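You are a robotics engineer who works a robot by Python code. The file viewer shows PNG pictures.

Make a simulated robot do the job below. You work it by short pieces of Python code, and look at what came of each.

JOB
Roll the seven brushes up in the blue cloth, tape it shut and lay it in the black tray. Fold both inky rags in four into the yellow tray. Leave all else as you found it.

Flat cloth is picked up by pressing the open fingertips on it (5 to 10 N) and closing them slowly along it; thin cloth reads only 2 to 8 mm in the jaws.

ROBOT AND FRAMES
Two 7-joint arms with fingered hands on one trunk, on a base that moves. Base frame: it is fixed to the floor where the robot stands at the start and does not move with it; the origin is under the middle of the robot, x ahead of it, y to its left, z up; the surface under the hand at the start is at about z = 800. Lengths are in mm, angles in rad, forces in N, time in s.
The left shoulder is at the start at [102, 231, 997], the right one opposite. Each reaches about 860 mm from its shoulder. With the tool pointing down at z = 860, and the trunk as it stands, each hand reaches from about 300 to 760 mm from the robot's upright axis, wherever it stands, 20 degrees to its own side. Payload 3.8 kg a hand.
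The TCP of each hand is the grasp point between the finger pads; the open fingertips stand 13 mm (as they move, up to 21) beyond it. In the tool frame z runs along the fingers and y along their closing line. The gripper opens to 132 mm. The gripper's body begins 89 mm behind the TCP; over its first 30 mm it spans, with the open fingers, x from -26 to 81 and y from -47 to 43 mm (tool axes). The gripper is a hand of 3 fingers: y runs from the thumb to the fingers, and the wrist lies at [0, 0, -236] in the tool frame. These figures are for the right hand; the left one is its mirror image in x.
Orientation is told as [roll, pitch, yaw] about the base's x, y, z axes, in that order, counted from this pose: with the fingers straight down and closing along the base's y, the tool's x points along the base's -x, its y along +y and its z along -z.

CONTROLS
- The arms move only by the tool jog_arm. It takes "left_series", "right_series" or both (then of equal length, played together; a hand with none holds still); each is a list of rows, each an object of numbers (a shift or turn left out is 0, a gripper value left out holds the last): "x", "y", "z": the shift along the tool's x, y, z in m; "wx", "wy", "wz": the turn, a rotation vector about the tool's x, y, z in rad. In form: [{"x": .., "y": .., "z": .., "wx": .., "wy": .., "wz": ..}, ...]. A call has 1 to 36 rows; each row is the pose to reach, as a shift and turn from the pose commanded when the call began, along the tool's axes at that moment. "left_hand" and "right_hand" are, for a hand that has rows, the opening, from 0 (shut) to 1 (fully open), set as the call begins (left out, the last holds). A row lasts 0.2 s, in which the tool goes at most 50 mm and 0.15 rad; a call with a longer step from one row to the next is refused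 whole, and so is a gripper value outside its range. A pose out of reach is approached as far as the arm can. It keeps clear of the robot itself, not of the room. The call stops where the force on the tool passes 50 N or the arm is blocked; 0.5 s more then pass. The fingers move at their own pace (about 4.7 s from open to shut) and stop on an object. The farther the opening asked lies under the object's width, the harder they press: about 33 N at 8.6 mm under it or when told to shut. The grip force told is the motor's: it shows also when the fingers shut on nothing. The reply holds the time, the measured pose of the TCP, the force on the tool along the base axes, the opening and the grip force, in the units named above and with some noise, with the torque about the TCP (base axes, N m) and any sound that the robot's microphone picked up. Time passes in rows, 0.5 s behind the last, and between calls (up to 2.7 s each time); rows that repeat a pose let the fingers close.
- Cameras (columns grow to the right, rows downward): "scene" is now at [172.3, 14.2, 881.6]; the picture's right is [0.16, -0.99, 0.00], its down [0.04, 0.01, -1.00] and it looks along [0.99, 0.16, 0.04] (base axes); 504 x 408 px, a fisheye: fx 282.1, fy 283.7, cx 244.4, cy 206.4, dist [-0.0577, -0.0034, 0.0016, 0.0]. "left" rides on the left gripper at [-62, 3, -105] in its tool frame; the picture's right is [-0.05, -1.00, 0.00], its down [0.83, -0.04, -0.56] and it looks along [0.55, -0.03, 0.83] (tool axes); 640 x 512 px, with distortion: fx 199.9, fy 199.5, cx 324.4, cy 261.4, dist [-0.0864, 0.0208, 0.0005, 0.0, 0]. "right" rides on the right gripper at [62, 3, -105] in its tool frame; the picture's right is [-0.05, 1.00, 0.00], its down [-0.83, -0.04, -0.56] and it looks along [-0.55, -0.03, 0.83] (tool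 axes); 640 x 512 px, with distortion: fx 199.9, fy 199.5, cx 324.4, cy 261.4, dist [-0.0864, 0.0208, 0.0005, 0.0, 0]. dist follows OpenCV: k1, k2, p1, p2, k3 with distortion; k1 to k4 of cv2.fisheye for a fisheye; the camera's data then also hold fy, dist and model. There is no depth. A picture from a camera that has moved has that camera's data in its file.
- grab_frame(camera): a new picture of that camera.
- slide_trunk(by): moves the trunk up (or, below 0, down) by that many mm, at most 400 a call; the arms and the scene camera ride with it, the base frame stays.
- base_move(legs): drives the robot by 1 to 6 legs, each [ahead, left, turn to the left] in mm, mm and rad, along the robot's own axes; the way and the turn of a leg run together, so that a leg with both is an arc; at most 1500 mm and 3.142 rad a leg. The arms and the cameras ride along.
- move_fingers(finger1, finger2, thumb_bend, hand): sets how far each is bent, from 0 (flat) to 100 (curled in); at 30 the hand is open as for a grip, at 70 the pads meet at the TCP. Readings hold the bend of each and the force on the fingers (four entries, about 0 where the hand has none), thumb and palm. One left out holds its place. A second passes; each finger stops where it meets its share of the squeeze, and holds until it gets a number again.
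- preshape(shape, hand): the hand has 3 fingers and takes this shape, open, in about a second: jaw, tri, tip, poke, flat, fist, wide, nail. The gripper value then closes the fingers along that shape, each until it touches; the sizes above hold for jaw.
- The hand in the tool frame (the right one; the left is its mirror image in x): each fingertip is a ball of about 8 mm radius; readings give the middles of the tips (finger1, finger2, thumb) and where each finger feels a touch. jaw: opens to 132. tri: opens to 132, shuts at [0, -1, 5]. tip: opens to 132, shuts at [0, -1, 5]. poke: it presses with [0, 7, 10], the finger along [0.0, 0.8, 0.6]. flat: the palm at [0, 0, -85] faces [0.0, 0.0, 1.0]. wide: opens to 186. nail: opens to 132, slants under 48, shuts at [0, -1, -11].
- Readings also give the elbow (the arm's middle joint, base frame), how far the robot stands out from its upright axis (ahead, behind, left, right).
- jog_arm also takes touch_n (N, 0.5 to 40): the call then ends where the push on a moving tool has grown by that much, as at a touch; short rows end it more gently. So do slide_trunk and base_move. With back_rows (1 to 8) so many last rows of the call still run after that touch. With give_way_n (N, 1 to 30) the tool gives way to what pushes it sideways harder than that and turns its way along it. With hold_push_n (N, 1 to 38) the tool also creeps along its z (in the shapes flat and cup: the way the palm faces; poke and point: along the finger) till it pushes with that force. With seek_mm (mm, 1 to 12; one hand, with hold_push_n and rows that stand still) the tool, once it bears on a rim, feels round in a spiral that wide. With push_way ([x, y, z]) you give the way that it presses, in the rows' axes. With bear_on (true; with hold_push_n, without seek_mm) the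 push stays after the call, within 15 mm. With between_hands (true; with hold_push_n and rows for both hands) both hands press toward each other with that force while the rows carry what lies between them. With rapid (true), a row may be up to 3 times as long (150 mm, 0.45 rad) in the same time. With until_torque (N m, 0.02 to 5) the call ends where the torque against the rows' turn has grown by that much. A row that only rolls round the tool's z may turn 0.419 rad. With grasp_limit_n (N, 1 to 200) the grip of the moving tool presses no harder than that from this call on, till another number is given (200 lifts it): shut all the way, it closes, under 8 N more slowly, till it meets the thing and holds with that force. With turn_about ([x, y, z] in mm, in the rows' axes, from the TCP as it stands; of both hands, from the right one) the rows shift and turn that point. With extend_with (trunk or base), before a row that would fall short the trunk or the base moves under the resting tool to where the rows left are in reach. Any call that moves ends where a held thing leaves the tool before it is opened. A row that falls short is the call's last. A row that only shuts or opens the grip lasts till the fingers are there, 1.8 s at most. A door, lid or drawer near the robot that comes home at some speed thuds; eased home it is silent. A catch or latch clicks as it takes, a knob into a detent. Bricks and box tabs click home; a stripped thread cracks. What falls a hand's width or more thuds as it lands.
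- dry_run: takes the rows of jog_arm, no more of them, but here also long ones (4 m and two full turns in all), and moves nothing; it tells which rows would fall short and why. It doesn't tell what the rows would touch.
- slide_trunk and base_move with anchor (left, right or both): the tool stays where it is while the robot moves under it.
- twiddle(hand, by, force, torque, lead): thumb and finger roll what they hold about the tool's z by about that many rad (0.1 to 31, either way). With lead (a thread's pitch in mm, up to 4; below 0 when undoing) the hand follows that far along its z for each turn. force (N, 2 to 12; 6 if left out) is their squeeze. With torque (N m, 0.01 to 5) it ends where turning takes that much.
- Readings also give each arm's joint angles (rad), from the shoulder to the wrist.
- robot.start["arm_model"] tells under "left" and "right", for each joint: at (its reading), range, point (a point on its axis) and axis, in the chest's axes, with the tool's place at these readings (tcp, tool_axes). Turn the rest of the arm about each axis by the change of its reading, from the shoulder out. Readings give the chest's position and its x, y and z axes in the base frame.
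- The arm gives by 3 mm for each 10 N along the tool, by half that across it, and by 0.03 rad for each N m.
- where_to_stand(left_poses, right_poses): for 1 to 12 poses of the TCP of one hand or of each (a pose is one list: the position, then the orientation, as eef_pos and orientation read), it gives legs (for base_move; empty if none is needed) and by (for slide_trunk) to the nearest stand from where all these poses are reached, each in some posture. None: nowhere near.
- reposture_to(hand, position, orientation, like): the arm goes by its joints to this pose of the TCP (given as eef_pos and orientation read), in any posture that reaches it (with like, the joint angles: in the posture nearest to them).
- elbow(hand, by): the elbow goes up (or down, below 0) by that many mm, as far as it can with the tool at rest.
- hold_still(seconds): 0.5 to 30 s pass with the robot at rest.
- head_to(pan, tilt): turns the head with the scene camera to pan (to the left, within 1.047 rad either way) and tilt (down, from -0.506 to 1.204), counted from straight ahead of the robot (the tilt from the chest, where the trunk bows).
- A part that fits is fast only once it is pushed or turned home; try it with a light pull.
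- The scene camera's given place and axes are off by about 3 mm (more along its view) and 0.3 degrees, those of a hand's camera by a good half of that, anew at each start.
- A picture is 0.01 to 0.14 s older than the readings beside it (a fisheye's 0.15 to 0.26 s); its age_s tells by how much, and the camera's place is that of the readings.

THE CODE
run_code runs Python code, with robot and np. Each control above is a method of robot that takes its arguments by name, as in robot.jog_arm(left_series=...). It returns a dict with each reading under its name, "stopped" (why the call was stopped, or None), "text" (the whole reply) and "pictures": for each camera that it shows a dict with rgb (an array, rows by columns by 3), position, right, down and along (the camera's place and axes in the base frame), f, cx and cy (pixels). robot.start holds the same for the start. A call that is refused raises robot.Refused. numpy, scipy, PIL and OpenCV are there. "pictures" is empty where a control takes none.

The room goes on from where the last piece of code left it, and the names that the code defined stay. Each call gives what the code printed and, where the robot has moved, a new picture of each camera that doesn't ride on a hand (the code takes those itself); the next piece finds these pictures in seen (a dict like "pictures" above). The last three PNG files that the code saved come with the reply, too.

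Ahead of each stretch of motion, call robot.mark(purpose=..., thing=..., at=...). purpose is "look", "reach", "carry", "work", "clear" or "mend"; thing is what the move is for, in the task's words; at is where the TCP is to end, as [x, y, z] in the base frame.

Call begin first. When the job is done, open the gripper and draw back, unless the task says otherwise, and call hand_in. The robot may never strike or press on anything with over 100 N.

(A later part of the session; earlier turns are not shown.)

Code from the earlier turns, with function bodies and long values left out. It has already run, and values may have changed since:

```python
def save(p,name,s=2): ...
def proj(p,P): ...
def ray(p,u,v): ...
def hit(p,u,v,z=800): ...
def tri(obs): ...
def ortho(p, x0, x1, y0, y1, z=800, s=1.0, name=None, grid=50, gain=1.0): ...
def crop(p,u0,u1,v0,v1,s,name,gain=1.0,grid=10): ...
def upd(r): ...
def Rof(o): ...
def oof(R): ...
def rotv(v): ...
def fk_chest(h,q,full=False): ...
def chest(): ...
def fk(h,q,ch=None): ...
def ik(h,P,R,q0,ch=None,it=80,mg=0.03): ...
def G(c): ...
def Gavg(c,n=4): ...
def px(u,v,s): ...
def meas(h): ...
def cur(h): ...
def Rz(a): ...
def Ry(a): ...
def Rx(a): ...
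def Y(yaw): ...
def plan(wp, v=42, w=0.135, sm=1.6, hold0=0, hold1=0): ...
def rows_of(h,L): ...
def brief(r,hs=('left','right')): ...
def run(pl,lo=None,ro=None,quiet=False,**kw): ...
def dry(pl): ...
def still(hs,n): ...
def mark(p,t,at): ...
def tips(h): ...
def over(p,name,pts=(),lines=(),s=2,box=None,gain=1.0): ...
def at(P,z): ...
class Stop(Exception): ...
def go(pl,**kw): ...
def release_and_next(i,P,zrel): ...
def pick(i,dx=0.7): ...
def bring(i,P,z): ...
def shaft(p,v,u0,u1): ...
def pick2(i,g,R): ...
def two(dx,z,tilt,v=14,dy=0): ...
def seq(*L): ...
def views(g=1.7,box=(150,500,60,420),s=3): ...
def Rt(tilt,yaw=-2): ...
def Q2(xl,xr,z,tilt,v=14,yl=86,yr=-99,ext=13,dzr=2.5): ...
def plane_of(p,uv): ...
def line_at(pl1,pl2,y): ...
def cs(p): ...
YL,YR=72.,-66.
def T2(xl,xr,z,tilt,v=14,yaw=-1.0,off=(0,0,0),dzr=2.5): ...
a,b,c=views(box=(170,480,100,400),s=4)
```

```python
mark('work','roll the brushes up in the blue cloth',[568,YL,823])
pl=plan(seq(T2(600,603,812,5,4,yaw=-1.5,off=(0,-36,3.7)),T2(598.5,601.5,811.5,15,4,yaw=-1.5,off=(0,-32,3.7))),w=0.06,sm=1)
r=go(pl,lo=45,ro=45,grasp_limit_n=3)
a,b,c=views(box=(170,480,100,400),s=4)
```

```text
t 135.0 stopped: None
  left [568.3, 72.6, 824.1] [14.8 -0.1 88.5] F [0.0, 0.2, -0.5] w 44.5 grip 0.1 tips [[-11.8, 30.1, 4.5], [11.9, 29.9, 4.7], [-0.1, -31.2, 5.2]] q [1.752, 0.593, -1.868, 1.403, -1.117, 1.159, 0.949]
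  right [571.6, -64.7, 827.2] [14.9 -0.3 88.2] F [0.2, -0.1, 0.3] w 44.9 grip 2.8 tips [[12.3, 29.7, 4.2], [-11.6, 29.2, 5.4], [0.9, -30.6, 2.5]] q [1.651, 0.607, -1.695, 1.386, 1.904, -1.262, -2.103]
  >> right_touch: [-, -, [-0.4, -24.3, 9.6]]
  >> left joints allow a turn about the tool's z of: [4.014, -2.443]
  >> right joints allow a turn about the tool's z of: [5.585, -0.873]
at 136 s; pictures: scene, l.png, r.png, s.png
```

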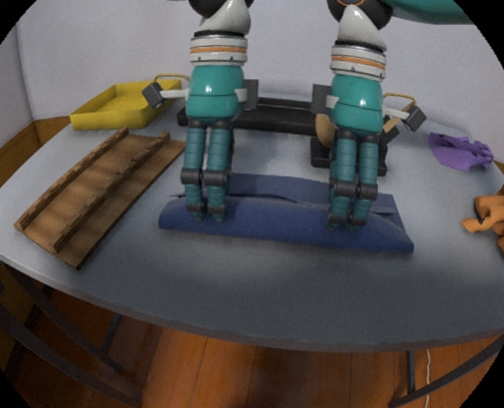

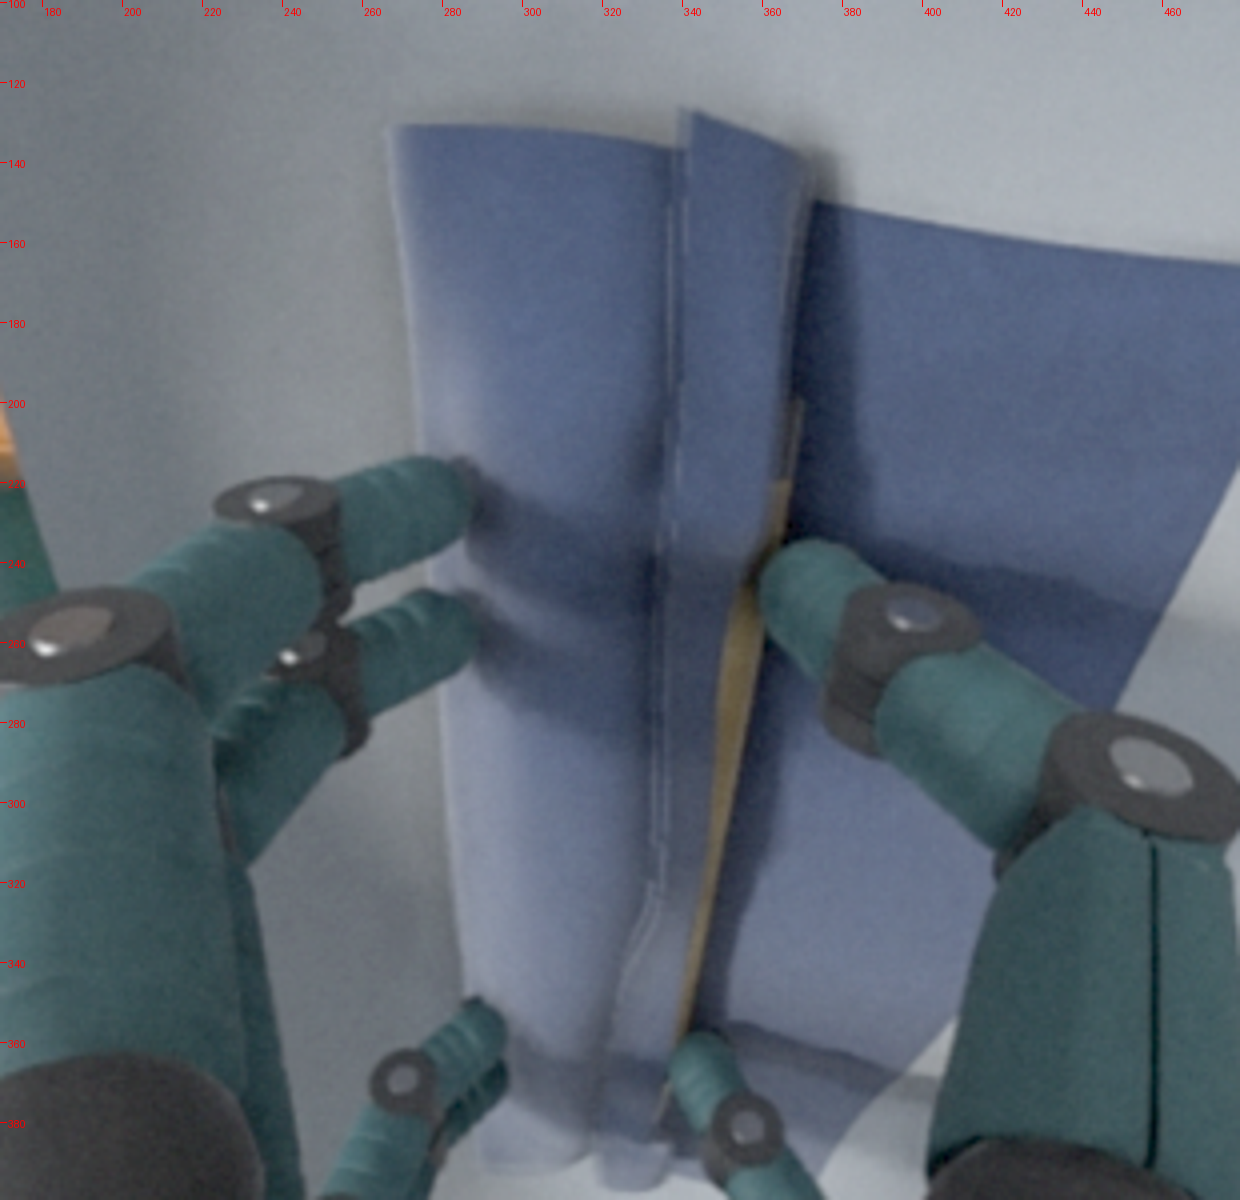

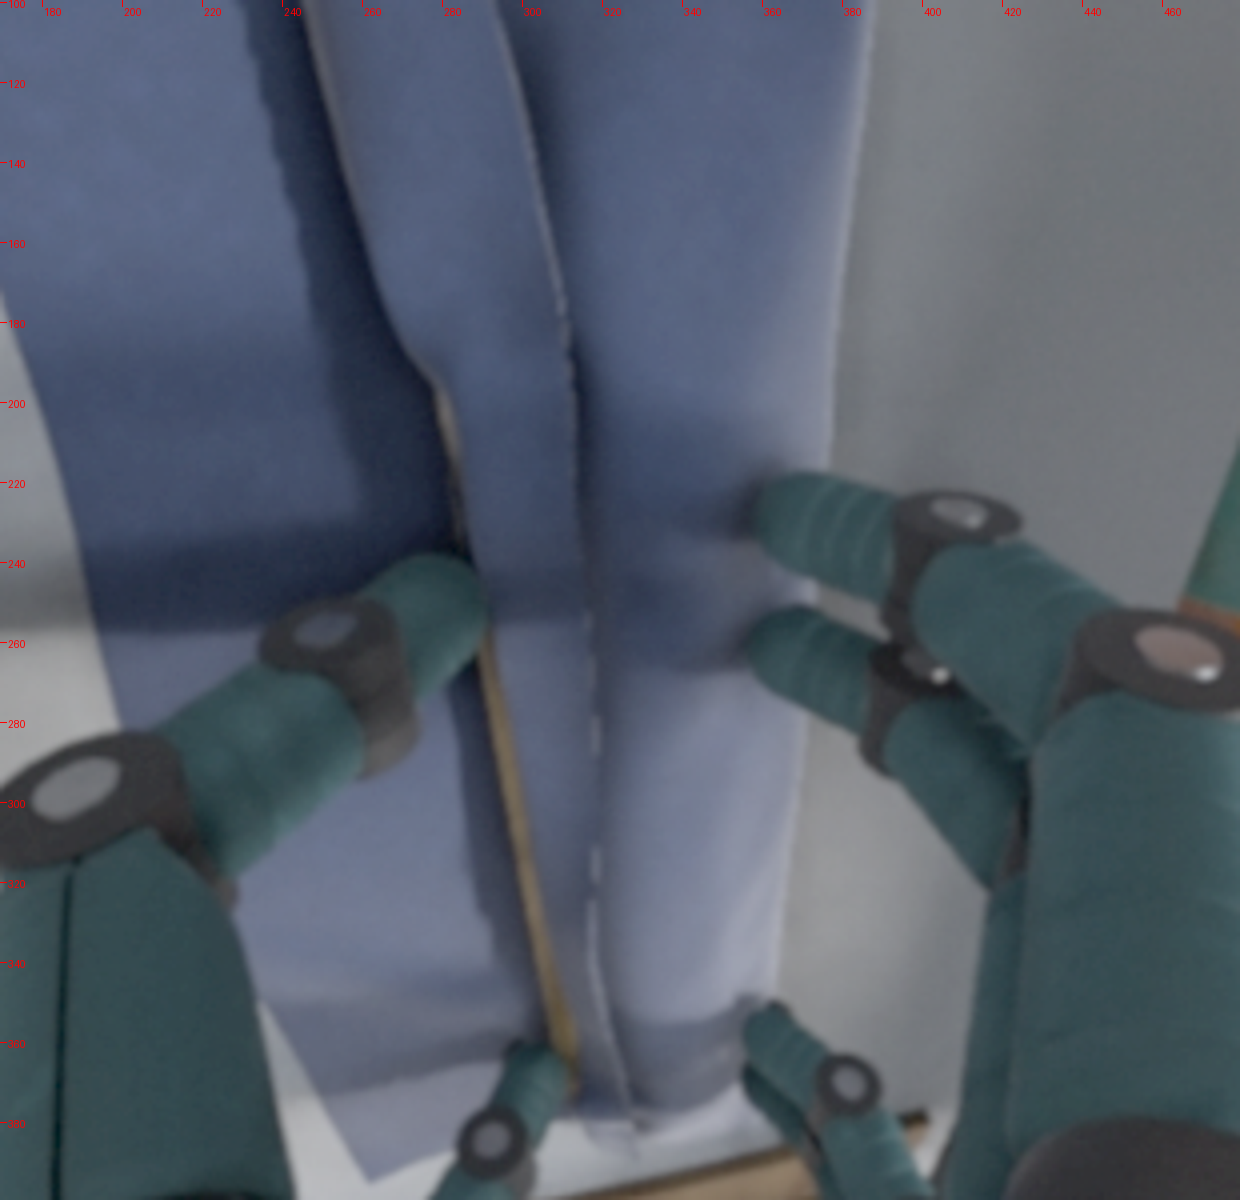

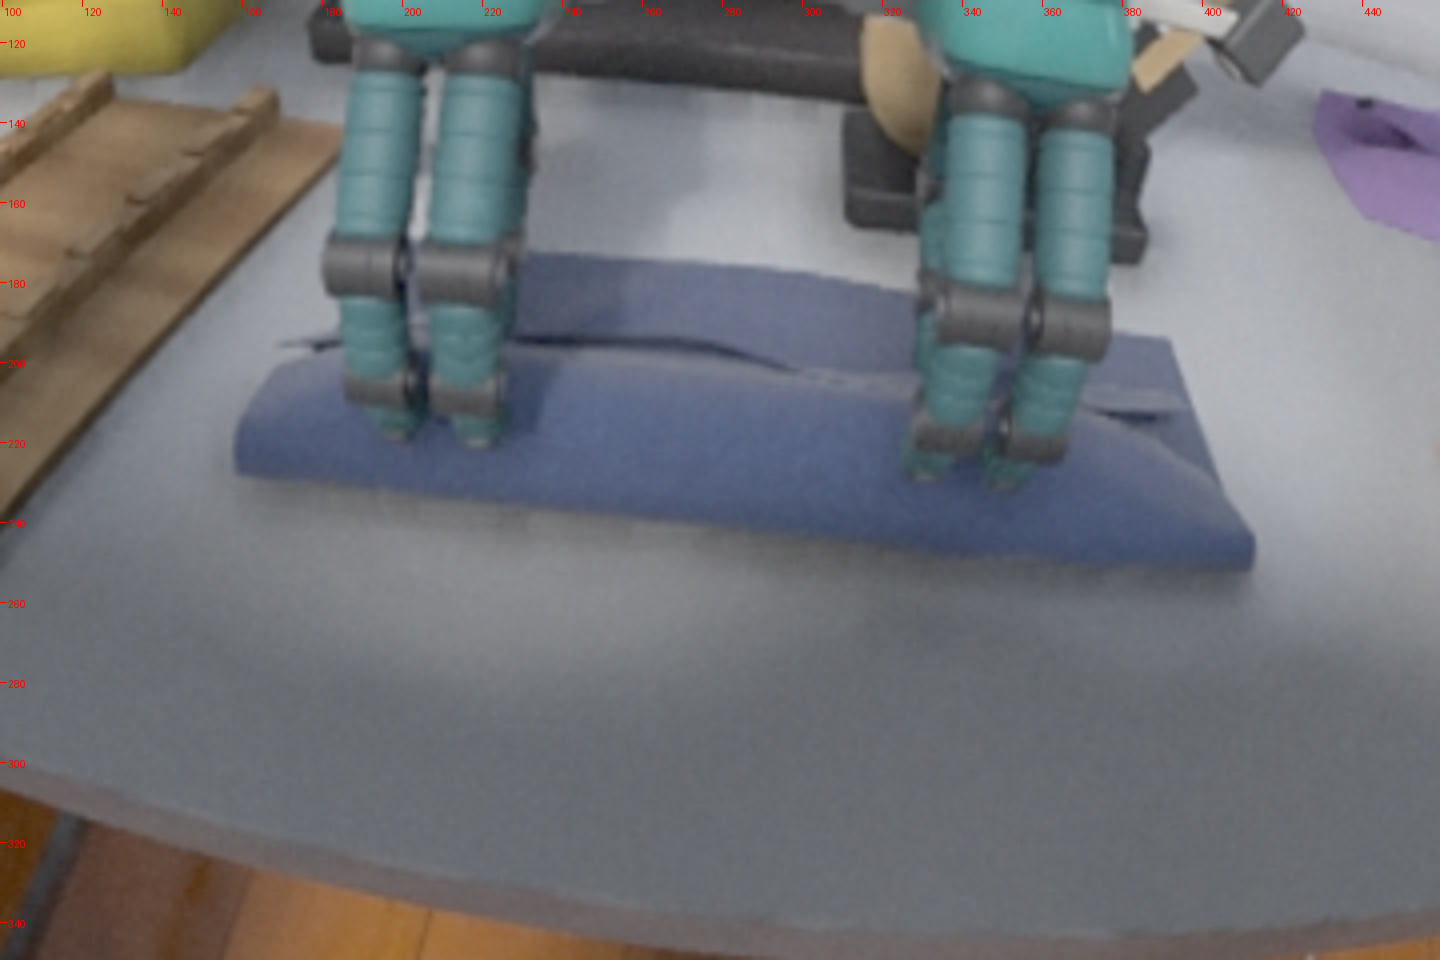

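```python
ortho(a,490,680,-20,170,807,5,'l.png',grid=10,gain=2);
ortho(b,490,680,-190,0,810,5,'r.png',grid=10,gain=2);
ortho(cs(c),480,700,-200,160,801,4,'s.png',grid=10,gain=1.6);
print(tips('left').round(1),tips('right').round(1),a['position'],b['position'])
```

```text
[[538.4  85.2 827.5]
 [537.9  61.5 827.2]
 [597.1  72.  811.1]] [[541.4 -76.1 830.7]
 [542.4 -52.2 829.5]
 [600.5 -66.5 816.9]] [593.7 133.5 926.2] [ 592.9 -127.8  929.6]
at 136 s; pictures: l.png, r.png, s.png
```

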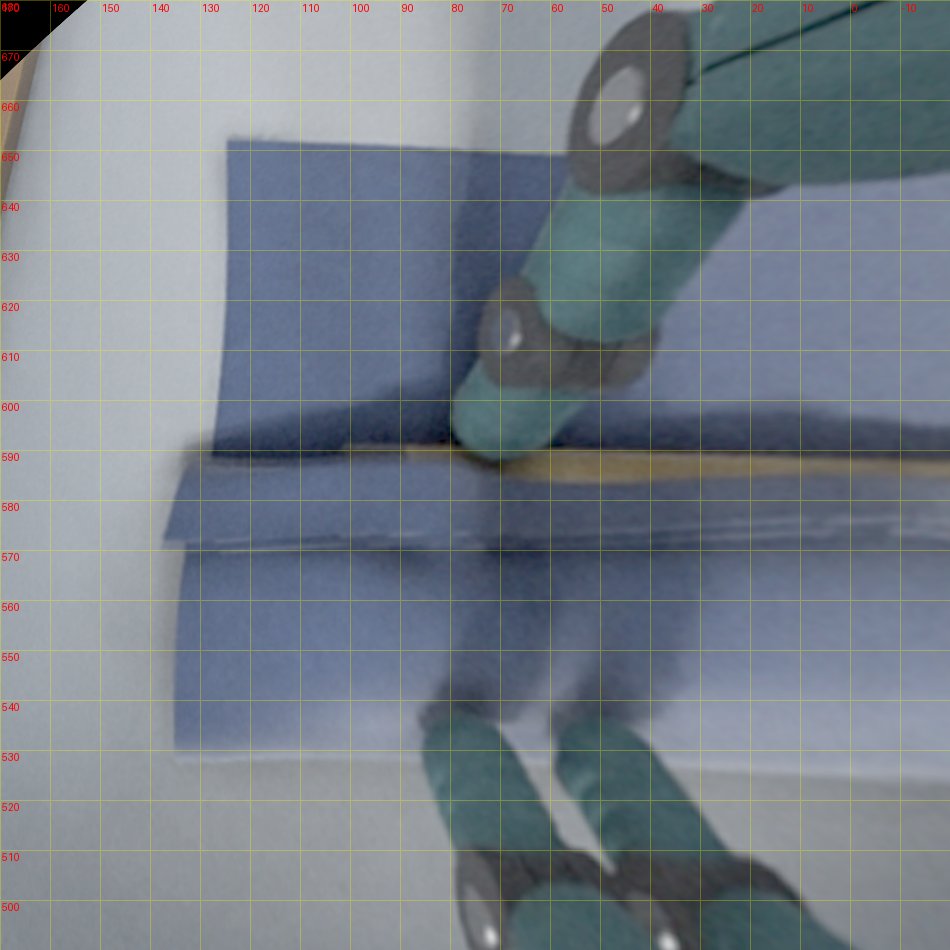

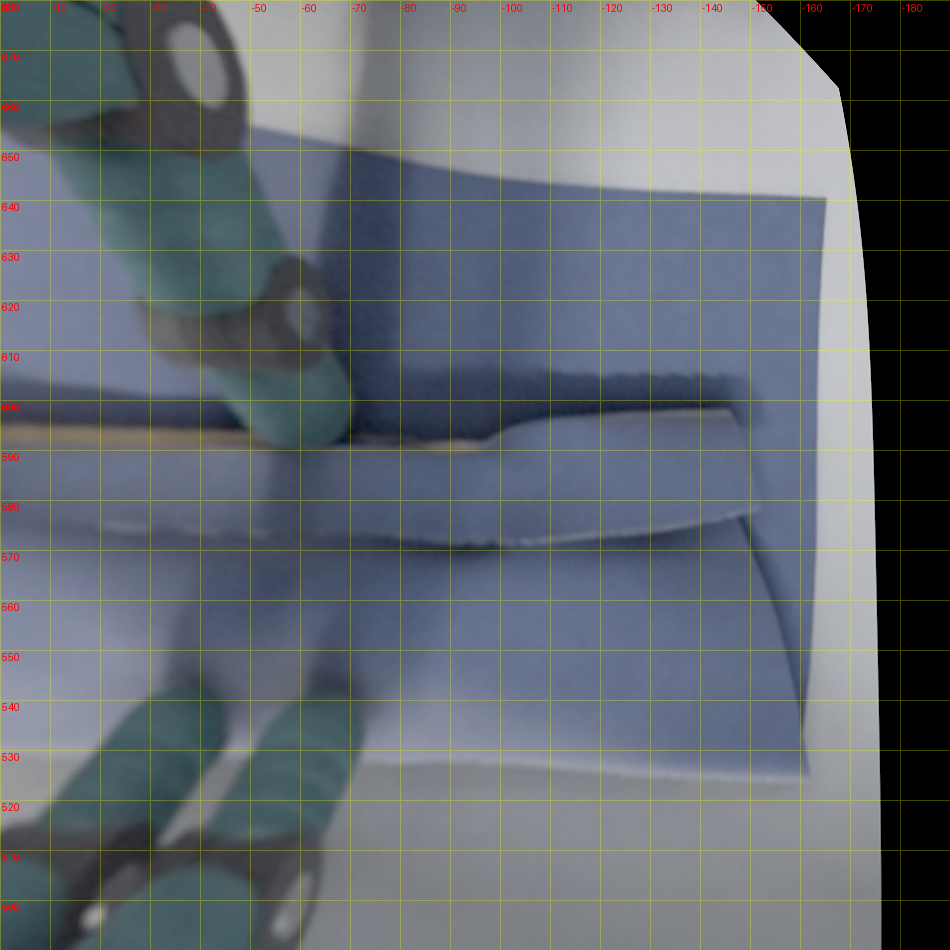

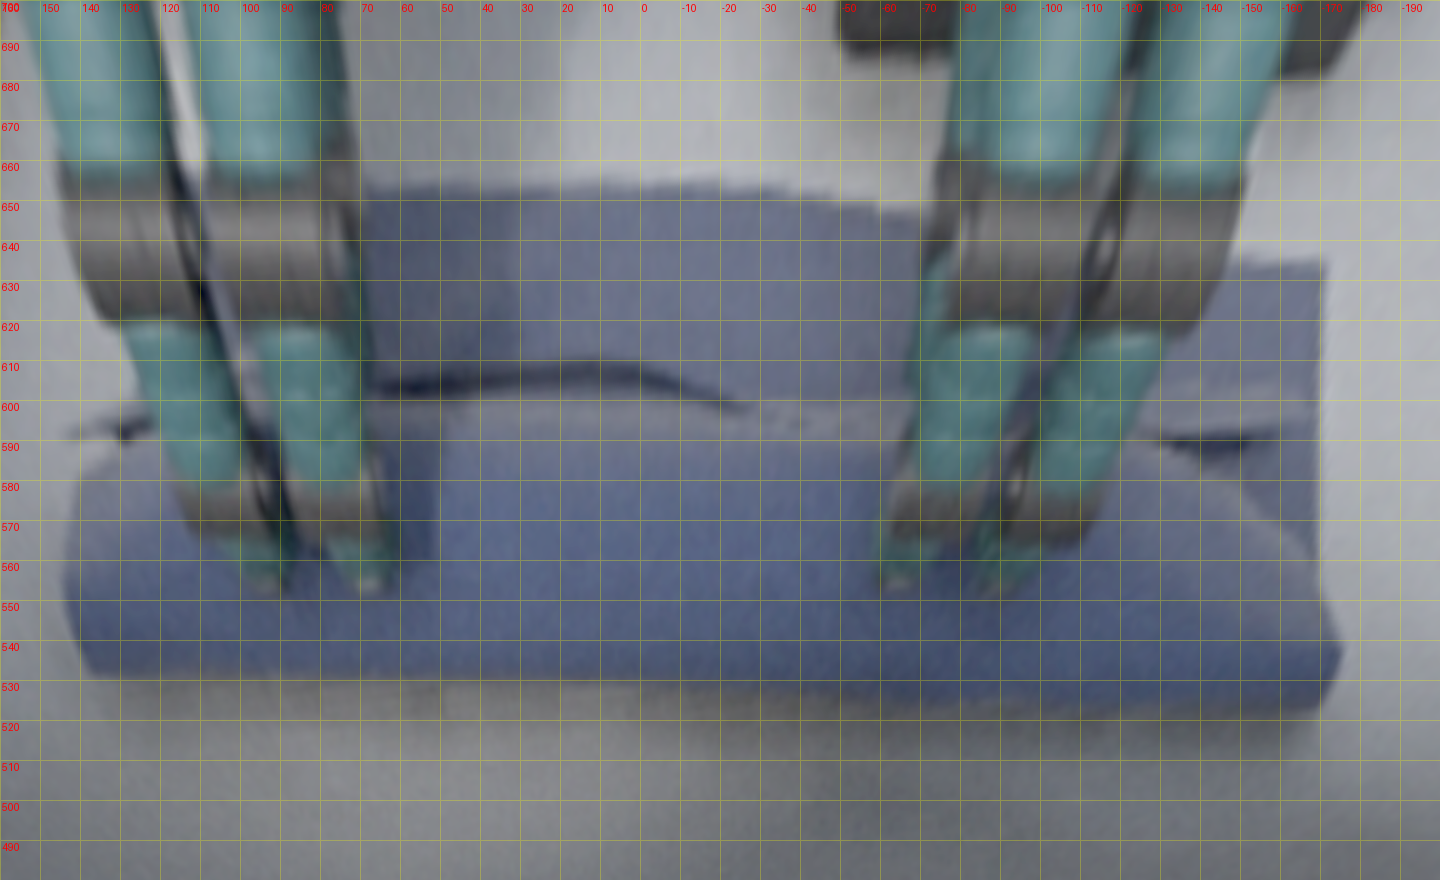

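```python
mark('work','roll the brushes up in the blue cloth',[560,YL,814.5])
pl=plan(seq(T2(561,563,823,7,4,yaw=-1.5),T2(559.5,561.5,814.5,0,4,yaw=-1.5,dzr=2.2)),w=0.07,sm=1)
r=go(pl,lo=68,ro=68,quiet=True)
r=go(still(['left','right'],3),lo=48,ro=48,grasp_limit_n=6)
a,b,c=views(box=(170,480,100,400),s=4)
```

```text
t 143.2 stopped: None
  left [559.4, 71.3, 815.9] [ 0.1  0.2 88.6] F [0.1, 0.0, 2.7] w 54.8 grip 5.2 tips [[-12.3, 34.7, 4.8], [12.3, 36.0, 5.2], [-0.4, -36.7, 4.4]] q [1.855, 0.642, -2.0, 1.716, -1.433, 0.878, 1.321]
  right [561.4, -65.8, 818.4] [ 0.1 -0.4 88.4] F [0.7, 0.2, 1.6] w 55.9 grip 4.6 tips [[12.4, 36.5, 5.4], [-12.0, 35.8, 5.2], [-0.8, -37.2, 4.1]] q [1.703, 0.684, -1.782, 1.705, 1.578, -1.058, -1.758]
  >> left_mean force: [-0.06, 0.0, 2.07]
  >> left_touch: [[-11.0, 28.4, 9.1], -, [0.1, -31.1, 8.9]]
  >> right_mean force: [0.41, 0.03, 1.44]
  >> right_touch: [-, -, [0.2, -31.3, 8.0]]
  >> left joints allow a turn about the tool's z of: [4.189, -2.094]
  >> right joints allow a turn about the tool's z of: [4.712, -1.222]
at 144 s; pictures: scene, l.png, r.png, s.png
```

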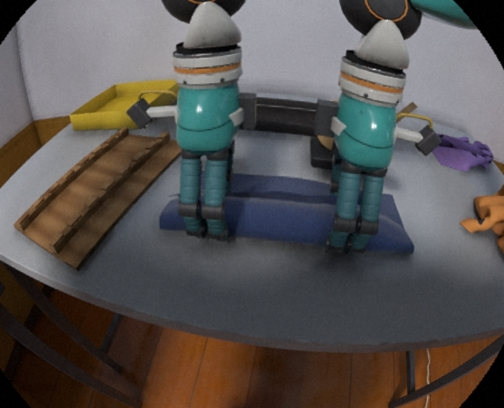

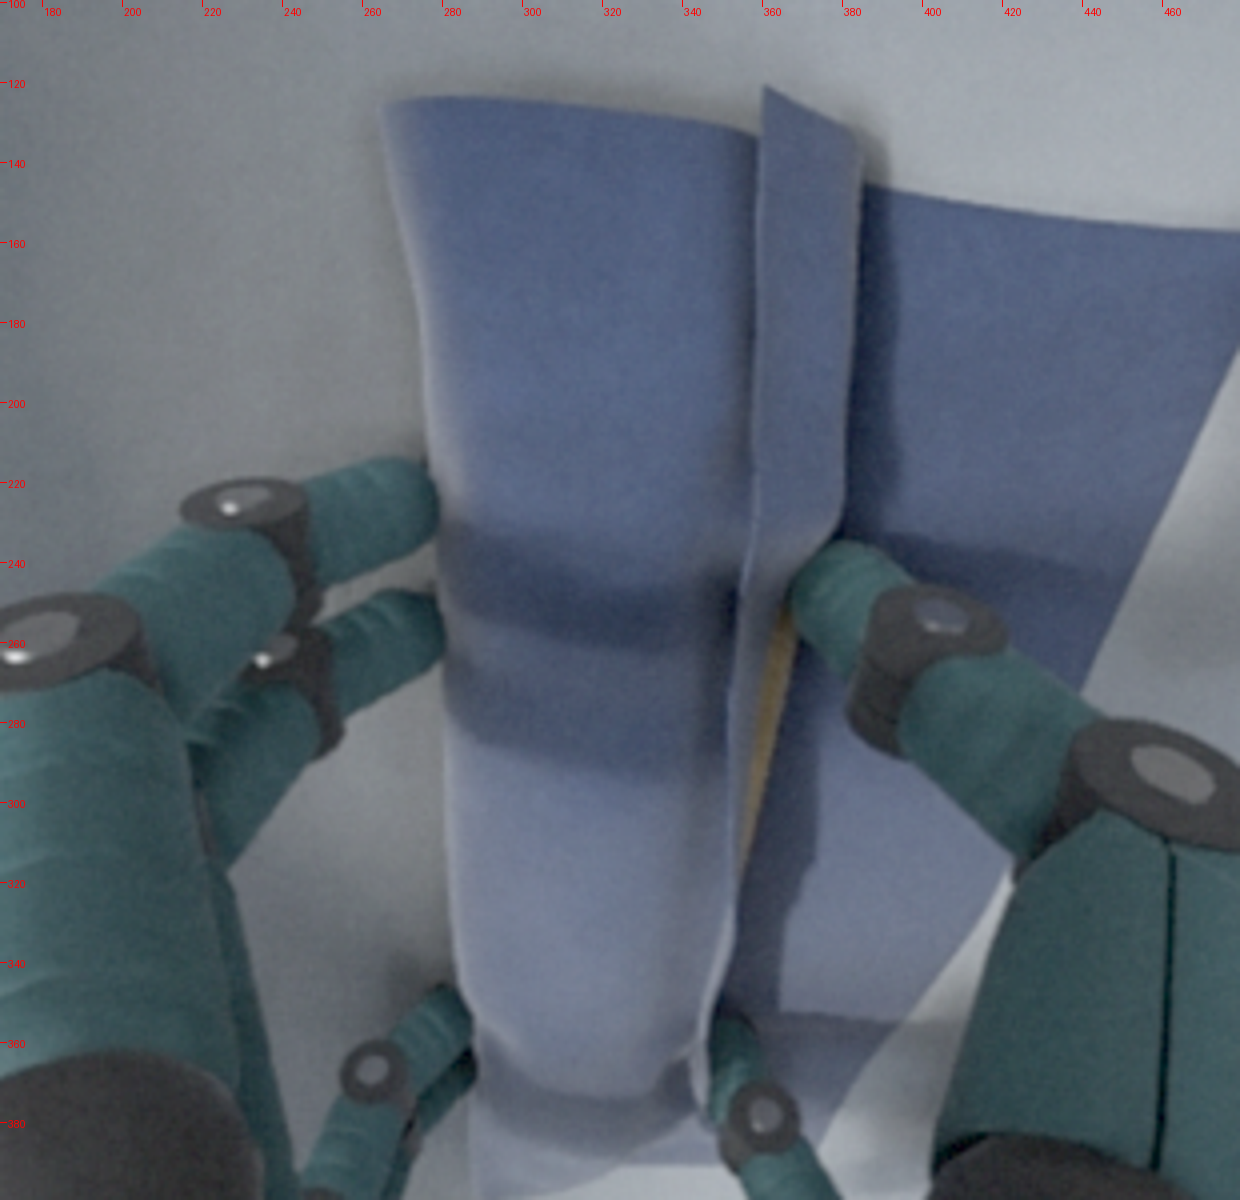

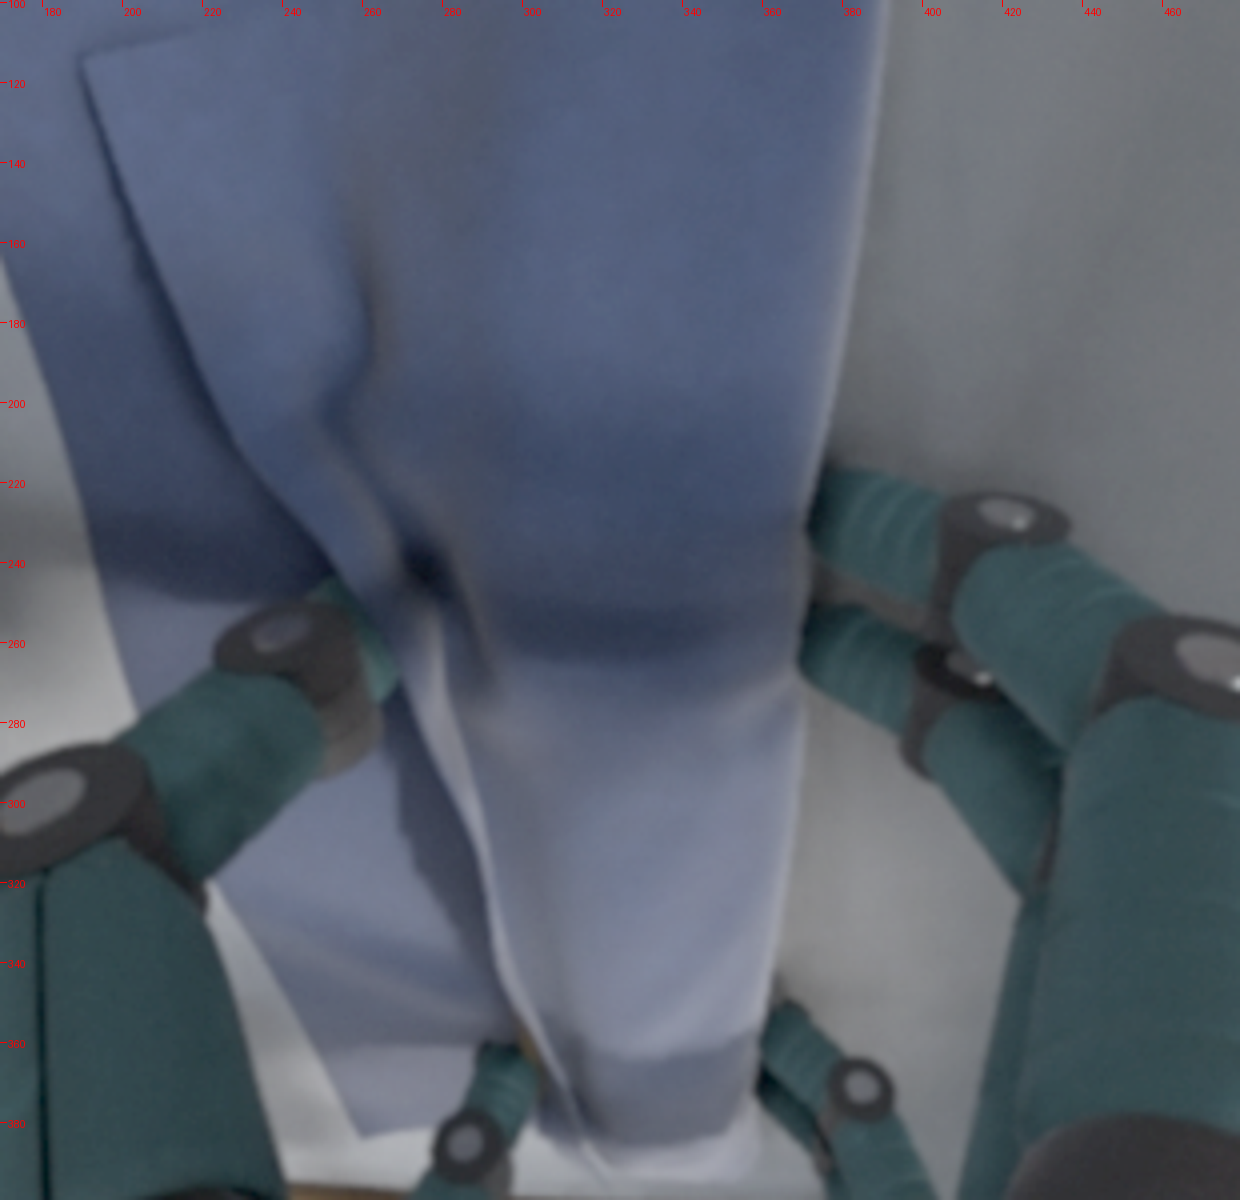

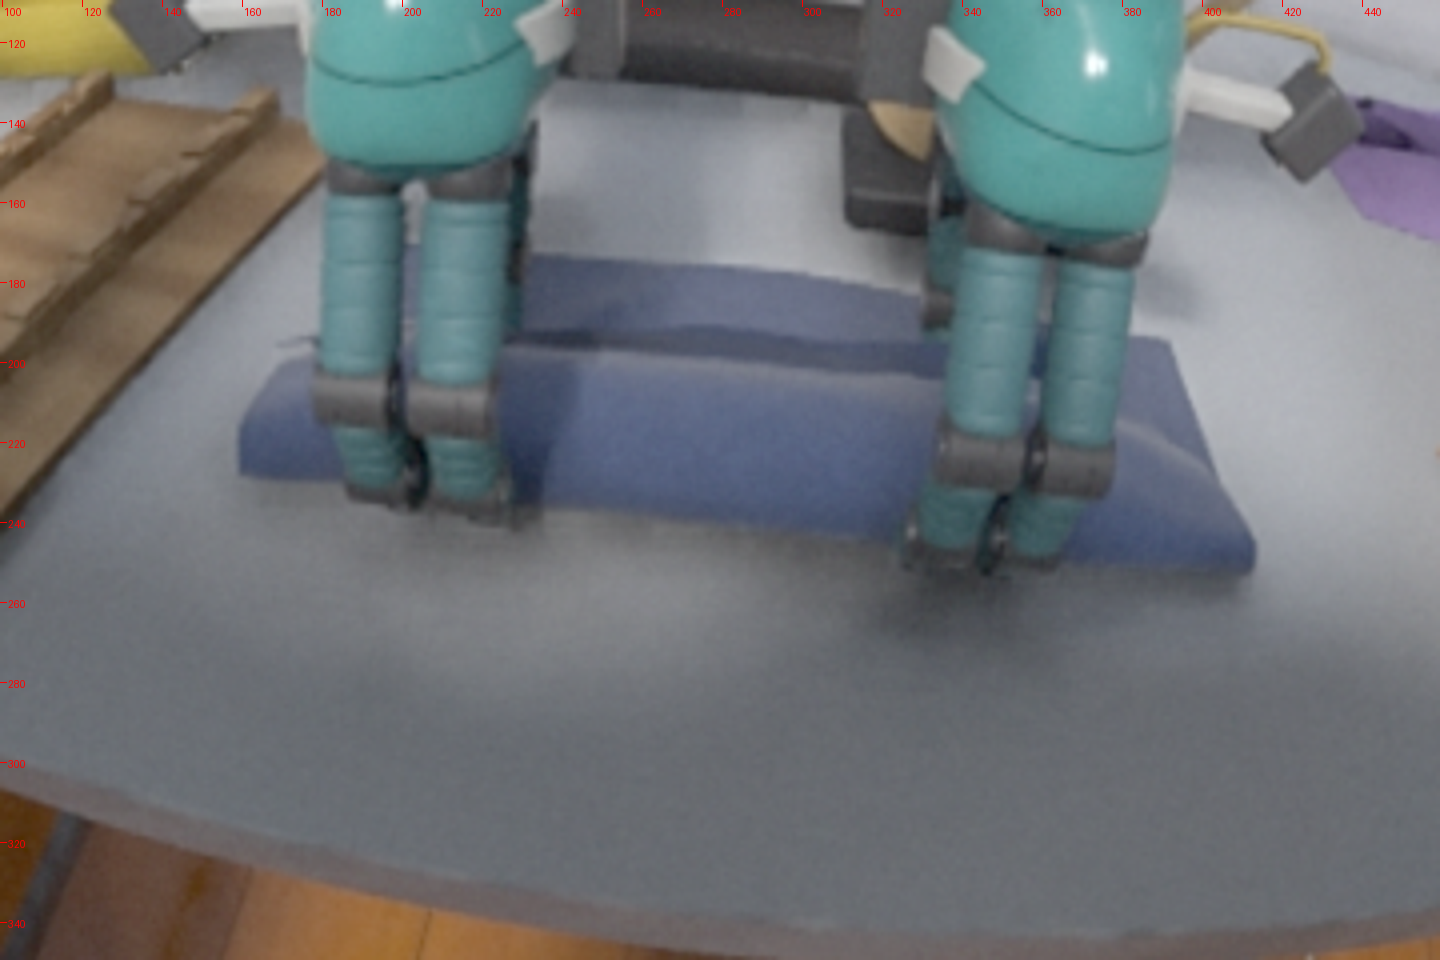

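```python
mark('work','roll the brushes up in the blue cloth',[566,YL,821])
pl=plan(seq(T2(595.5,598,811,6,3,yaw=-1.5,off=(0,-36,4.2)),T2(594.5,597,810.5,12,3,yaw=-1.5,off=(0,-32,4.2))),w=0.04,sm=1)
r=go(pl,lo=38,ro=38,grasp_limit_n=6)
a,b,c=views(box=(170,480,100,400),s=4)
```

```text
t 146.1 stopped: None
  left [564.3, 72.7, 822.0] [12.  -0.1 88.6] F [-0.3, -0.2, 2.3] w 39.8 grip 5.1 tips [[-12.1, 26.4, 5.1], [11.8, 27.5, 4.5], [0.1, -26.4, 2.8]] q [1.78, 0.613, -1.901, 1.482, -1.159, 1.091, 1.014]
  right [567.2, -64.8, 825.4] [11.6 -0.3 88.4] F [0.2, 0.3, 1.7] w 38.5 grip 5.6 tips [[11.8, 26.6, 6.0], [-11.6, 27.1, 4.9], [-0.3, -26.7, 4.2]] q [1.674, 0.635, -1.721, 1.477, 1.848, -1.199, -2.03]
  >> left_touch: [-, -, [-0.7, -20.5, 8.6]]
  >> right_touch: [-, -, [0.3, -21.1, 9.2]]
  >> left joints allow a turn about the tool's z of: [4.014, -2.443]
  >> right joints allow a turn about the tool's z of: [5.585, -0.873]
at 146 s; pictures: scene, l.png, r.png, s.png
```

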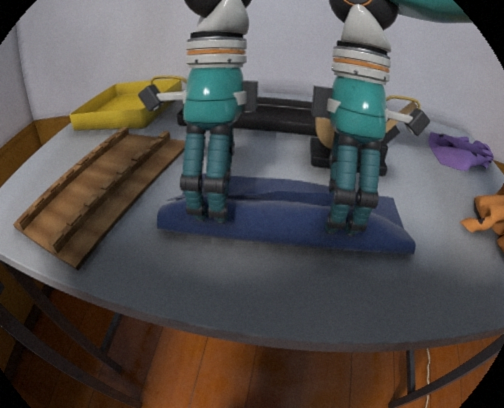

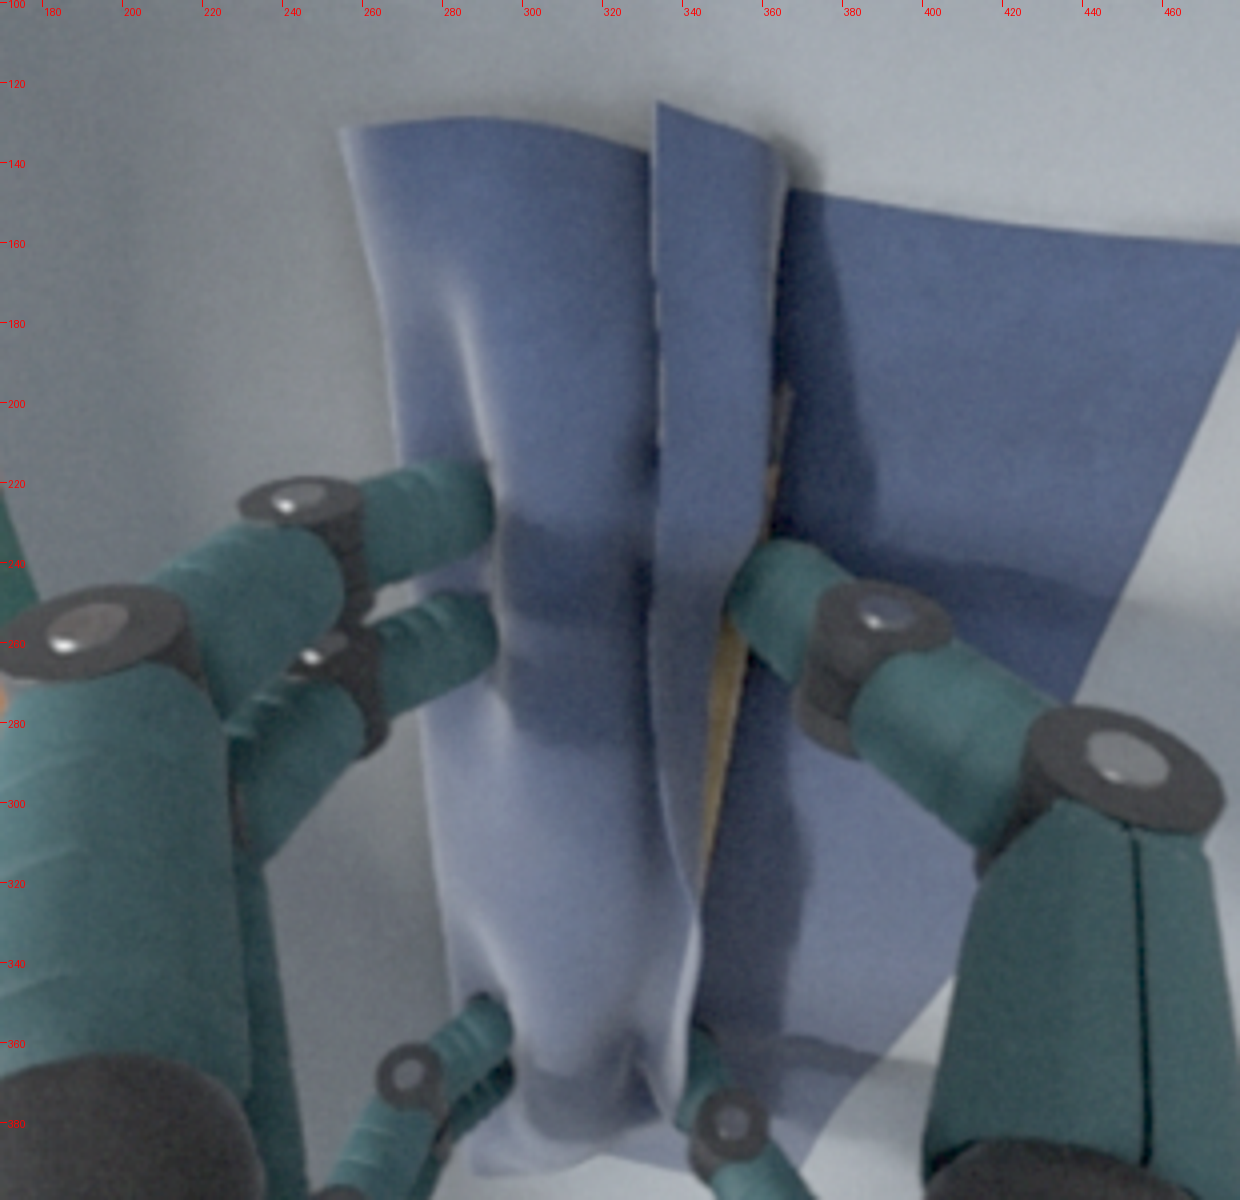

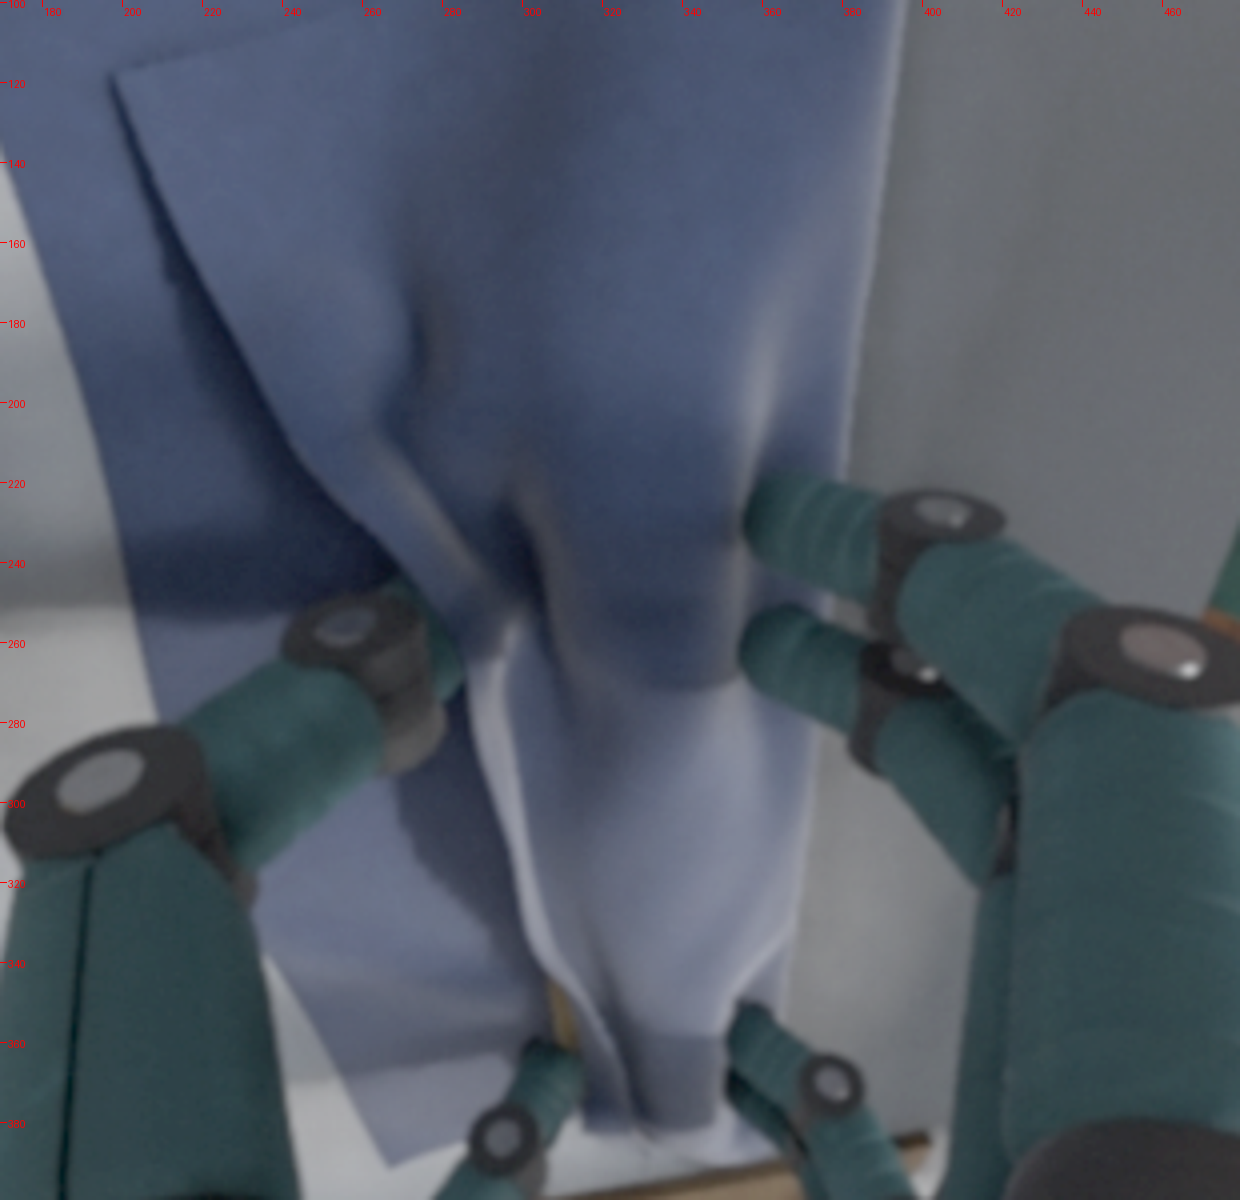

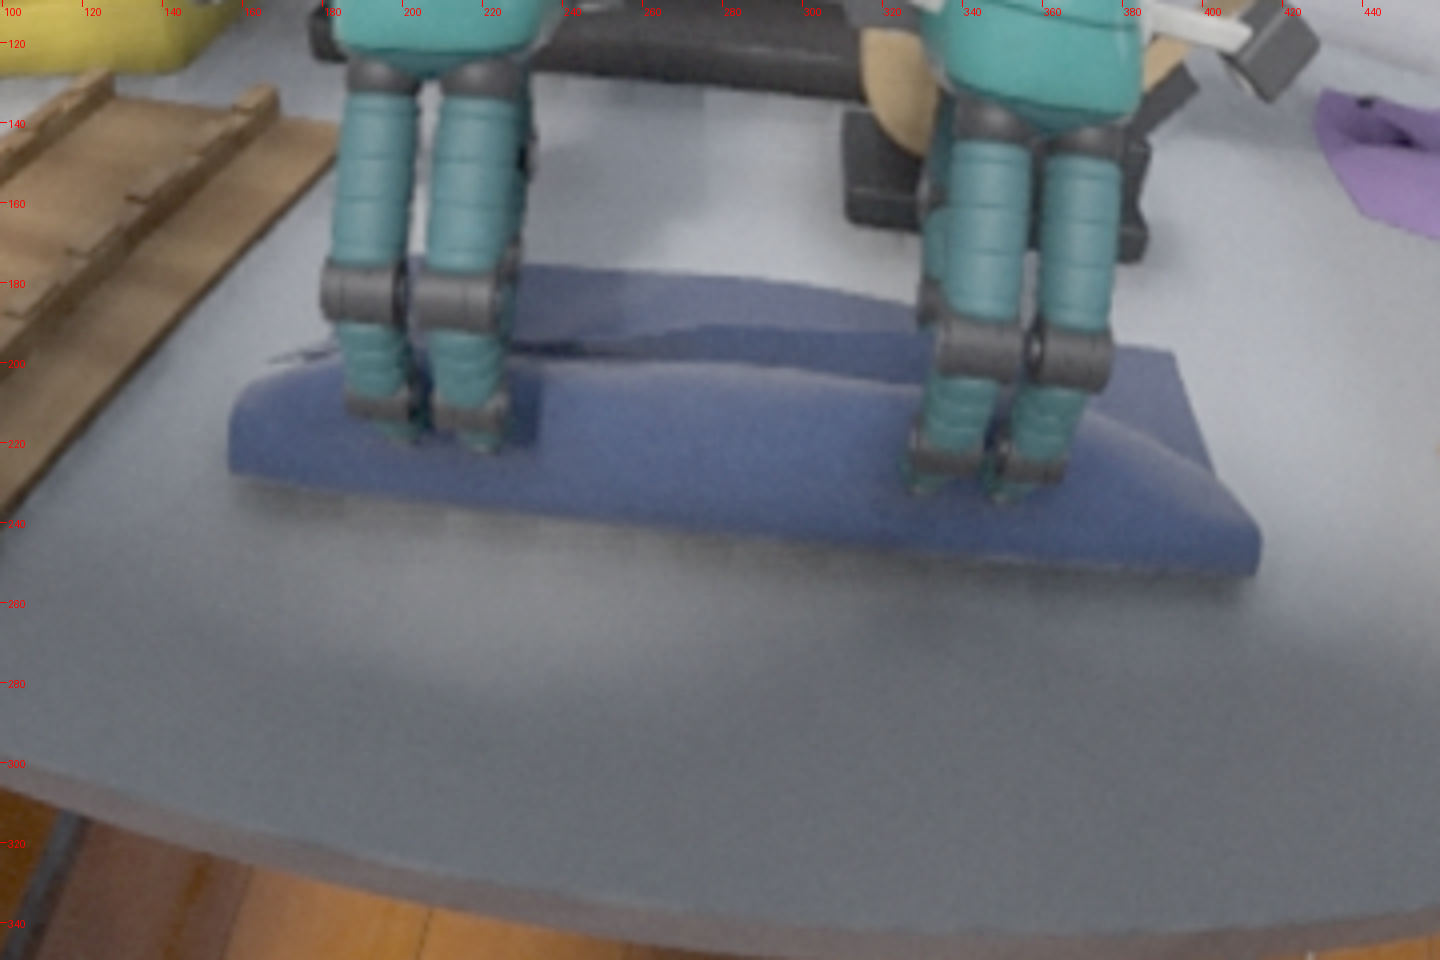

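```python
mark('work','roll the brushes up in the blue cloth',[600,YL,850])
go(plan(seq(T2(572,575,822,6,4,yaw=-1.5)),w=0.07,sm=1,hold0=1),lo=72,ro=72,quiet=True)
YL,YR=78.,-92.
r=go(plan(seq(T2(578,580,846,0,14,yaw=-2),T2(605,605,850,0,14,yaw=-2))),quiet=True)
a,b,c=views(box=(170,480,100,400),s=4)
ortho(a,490,690,-20,170,803,5,'l.png',grid=10,gain=2);
ortho(b,490,690,-190,0,806,5,'r.png',grid=10,gain=2);
```

```text
at 150 s; pictures: scene, s.png, l.png, r.png
```

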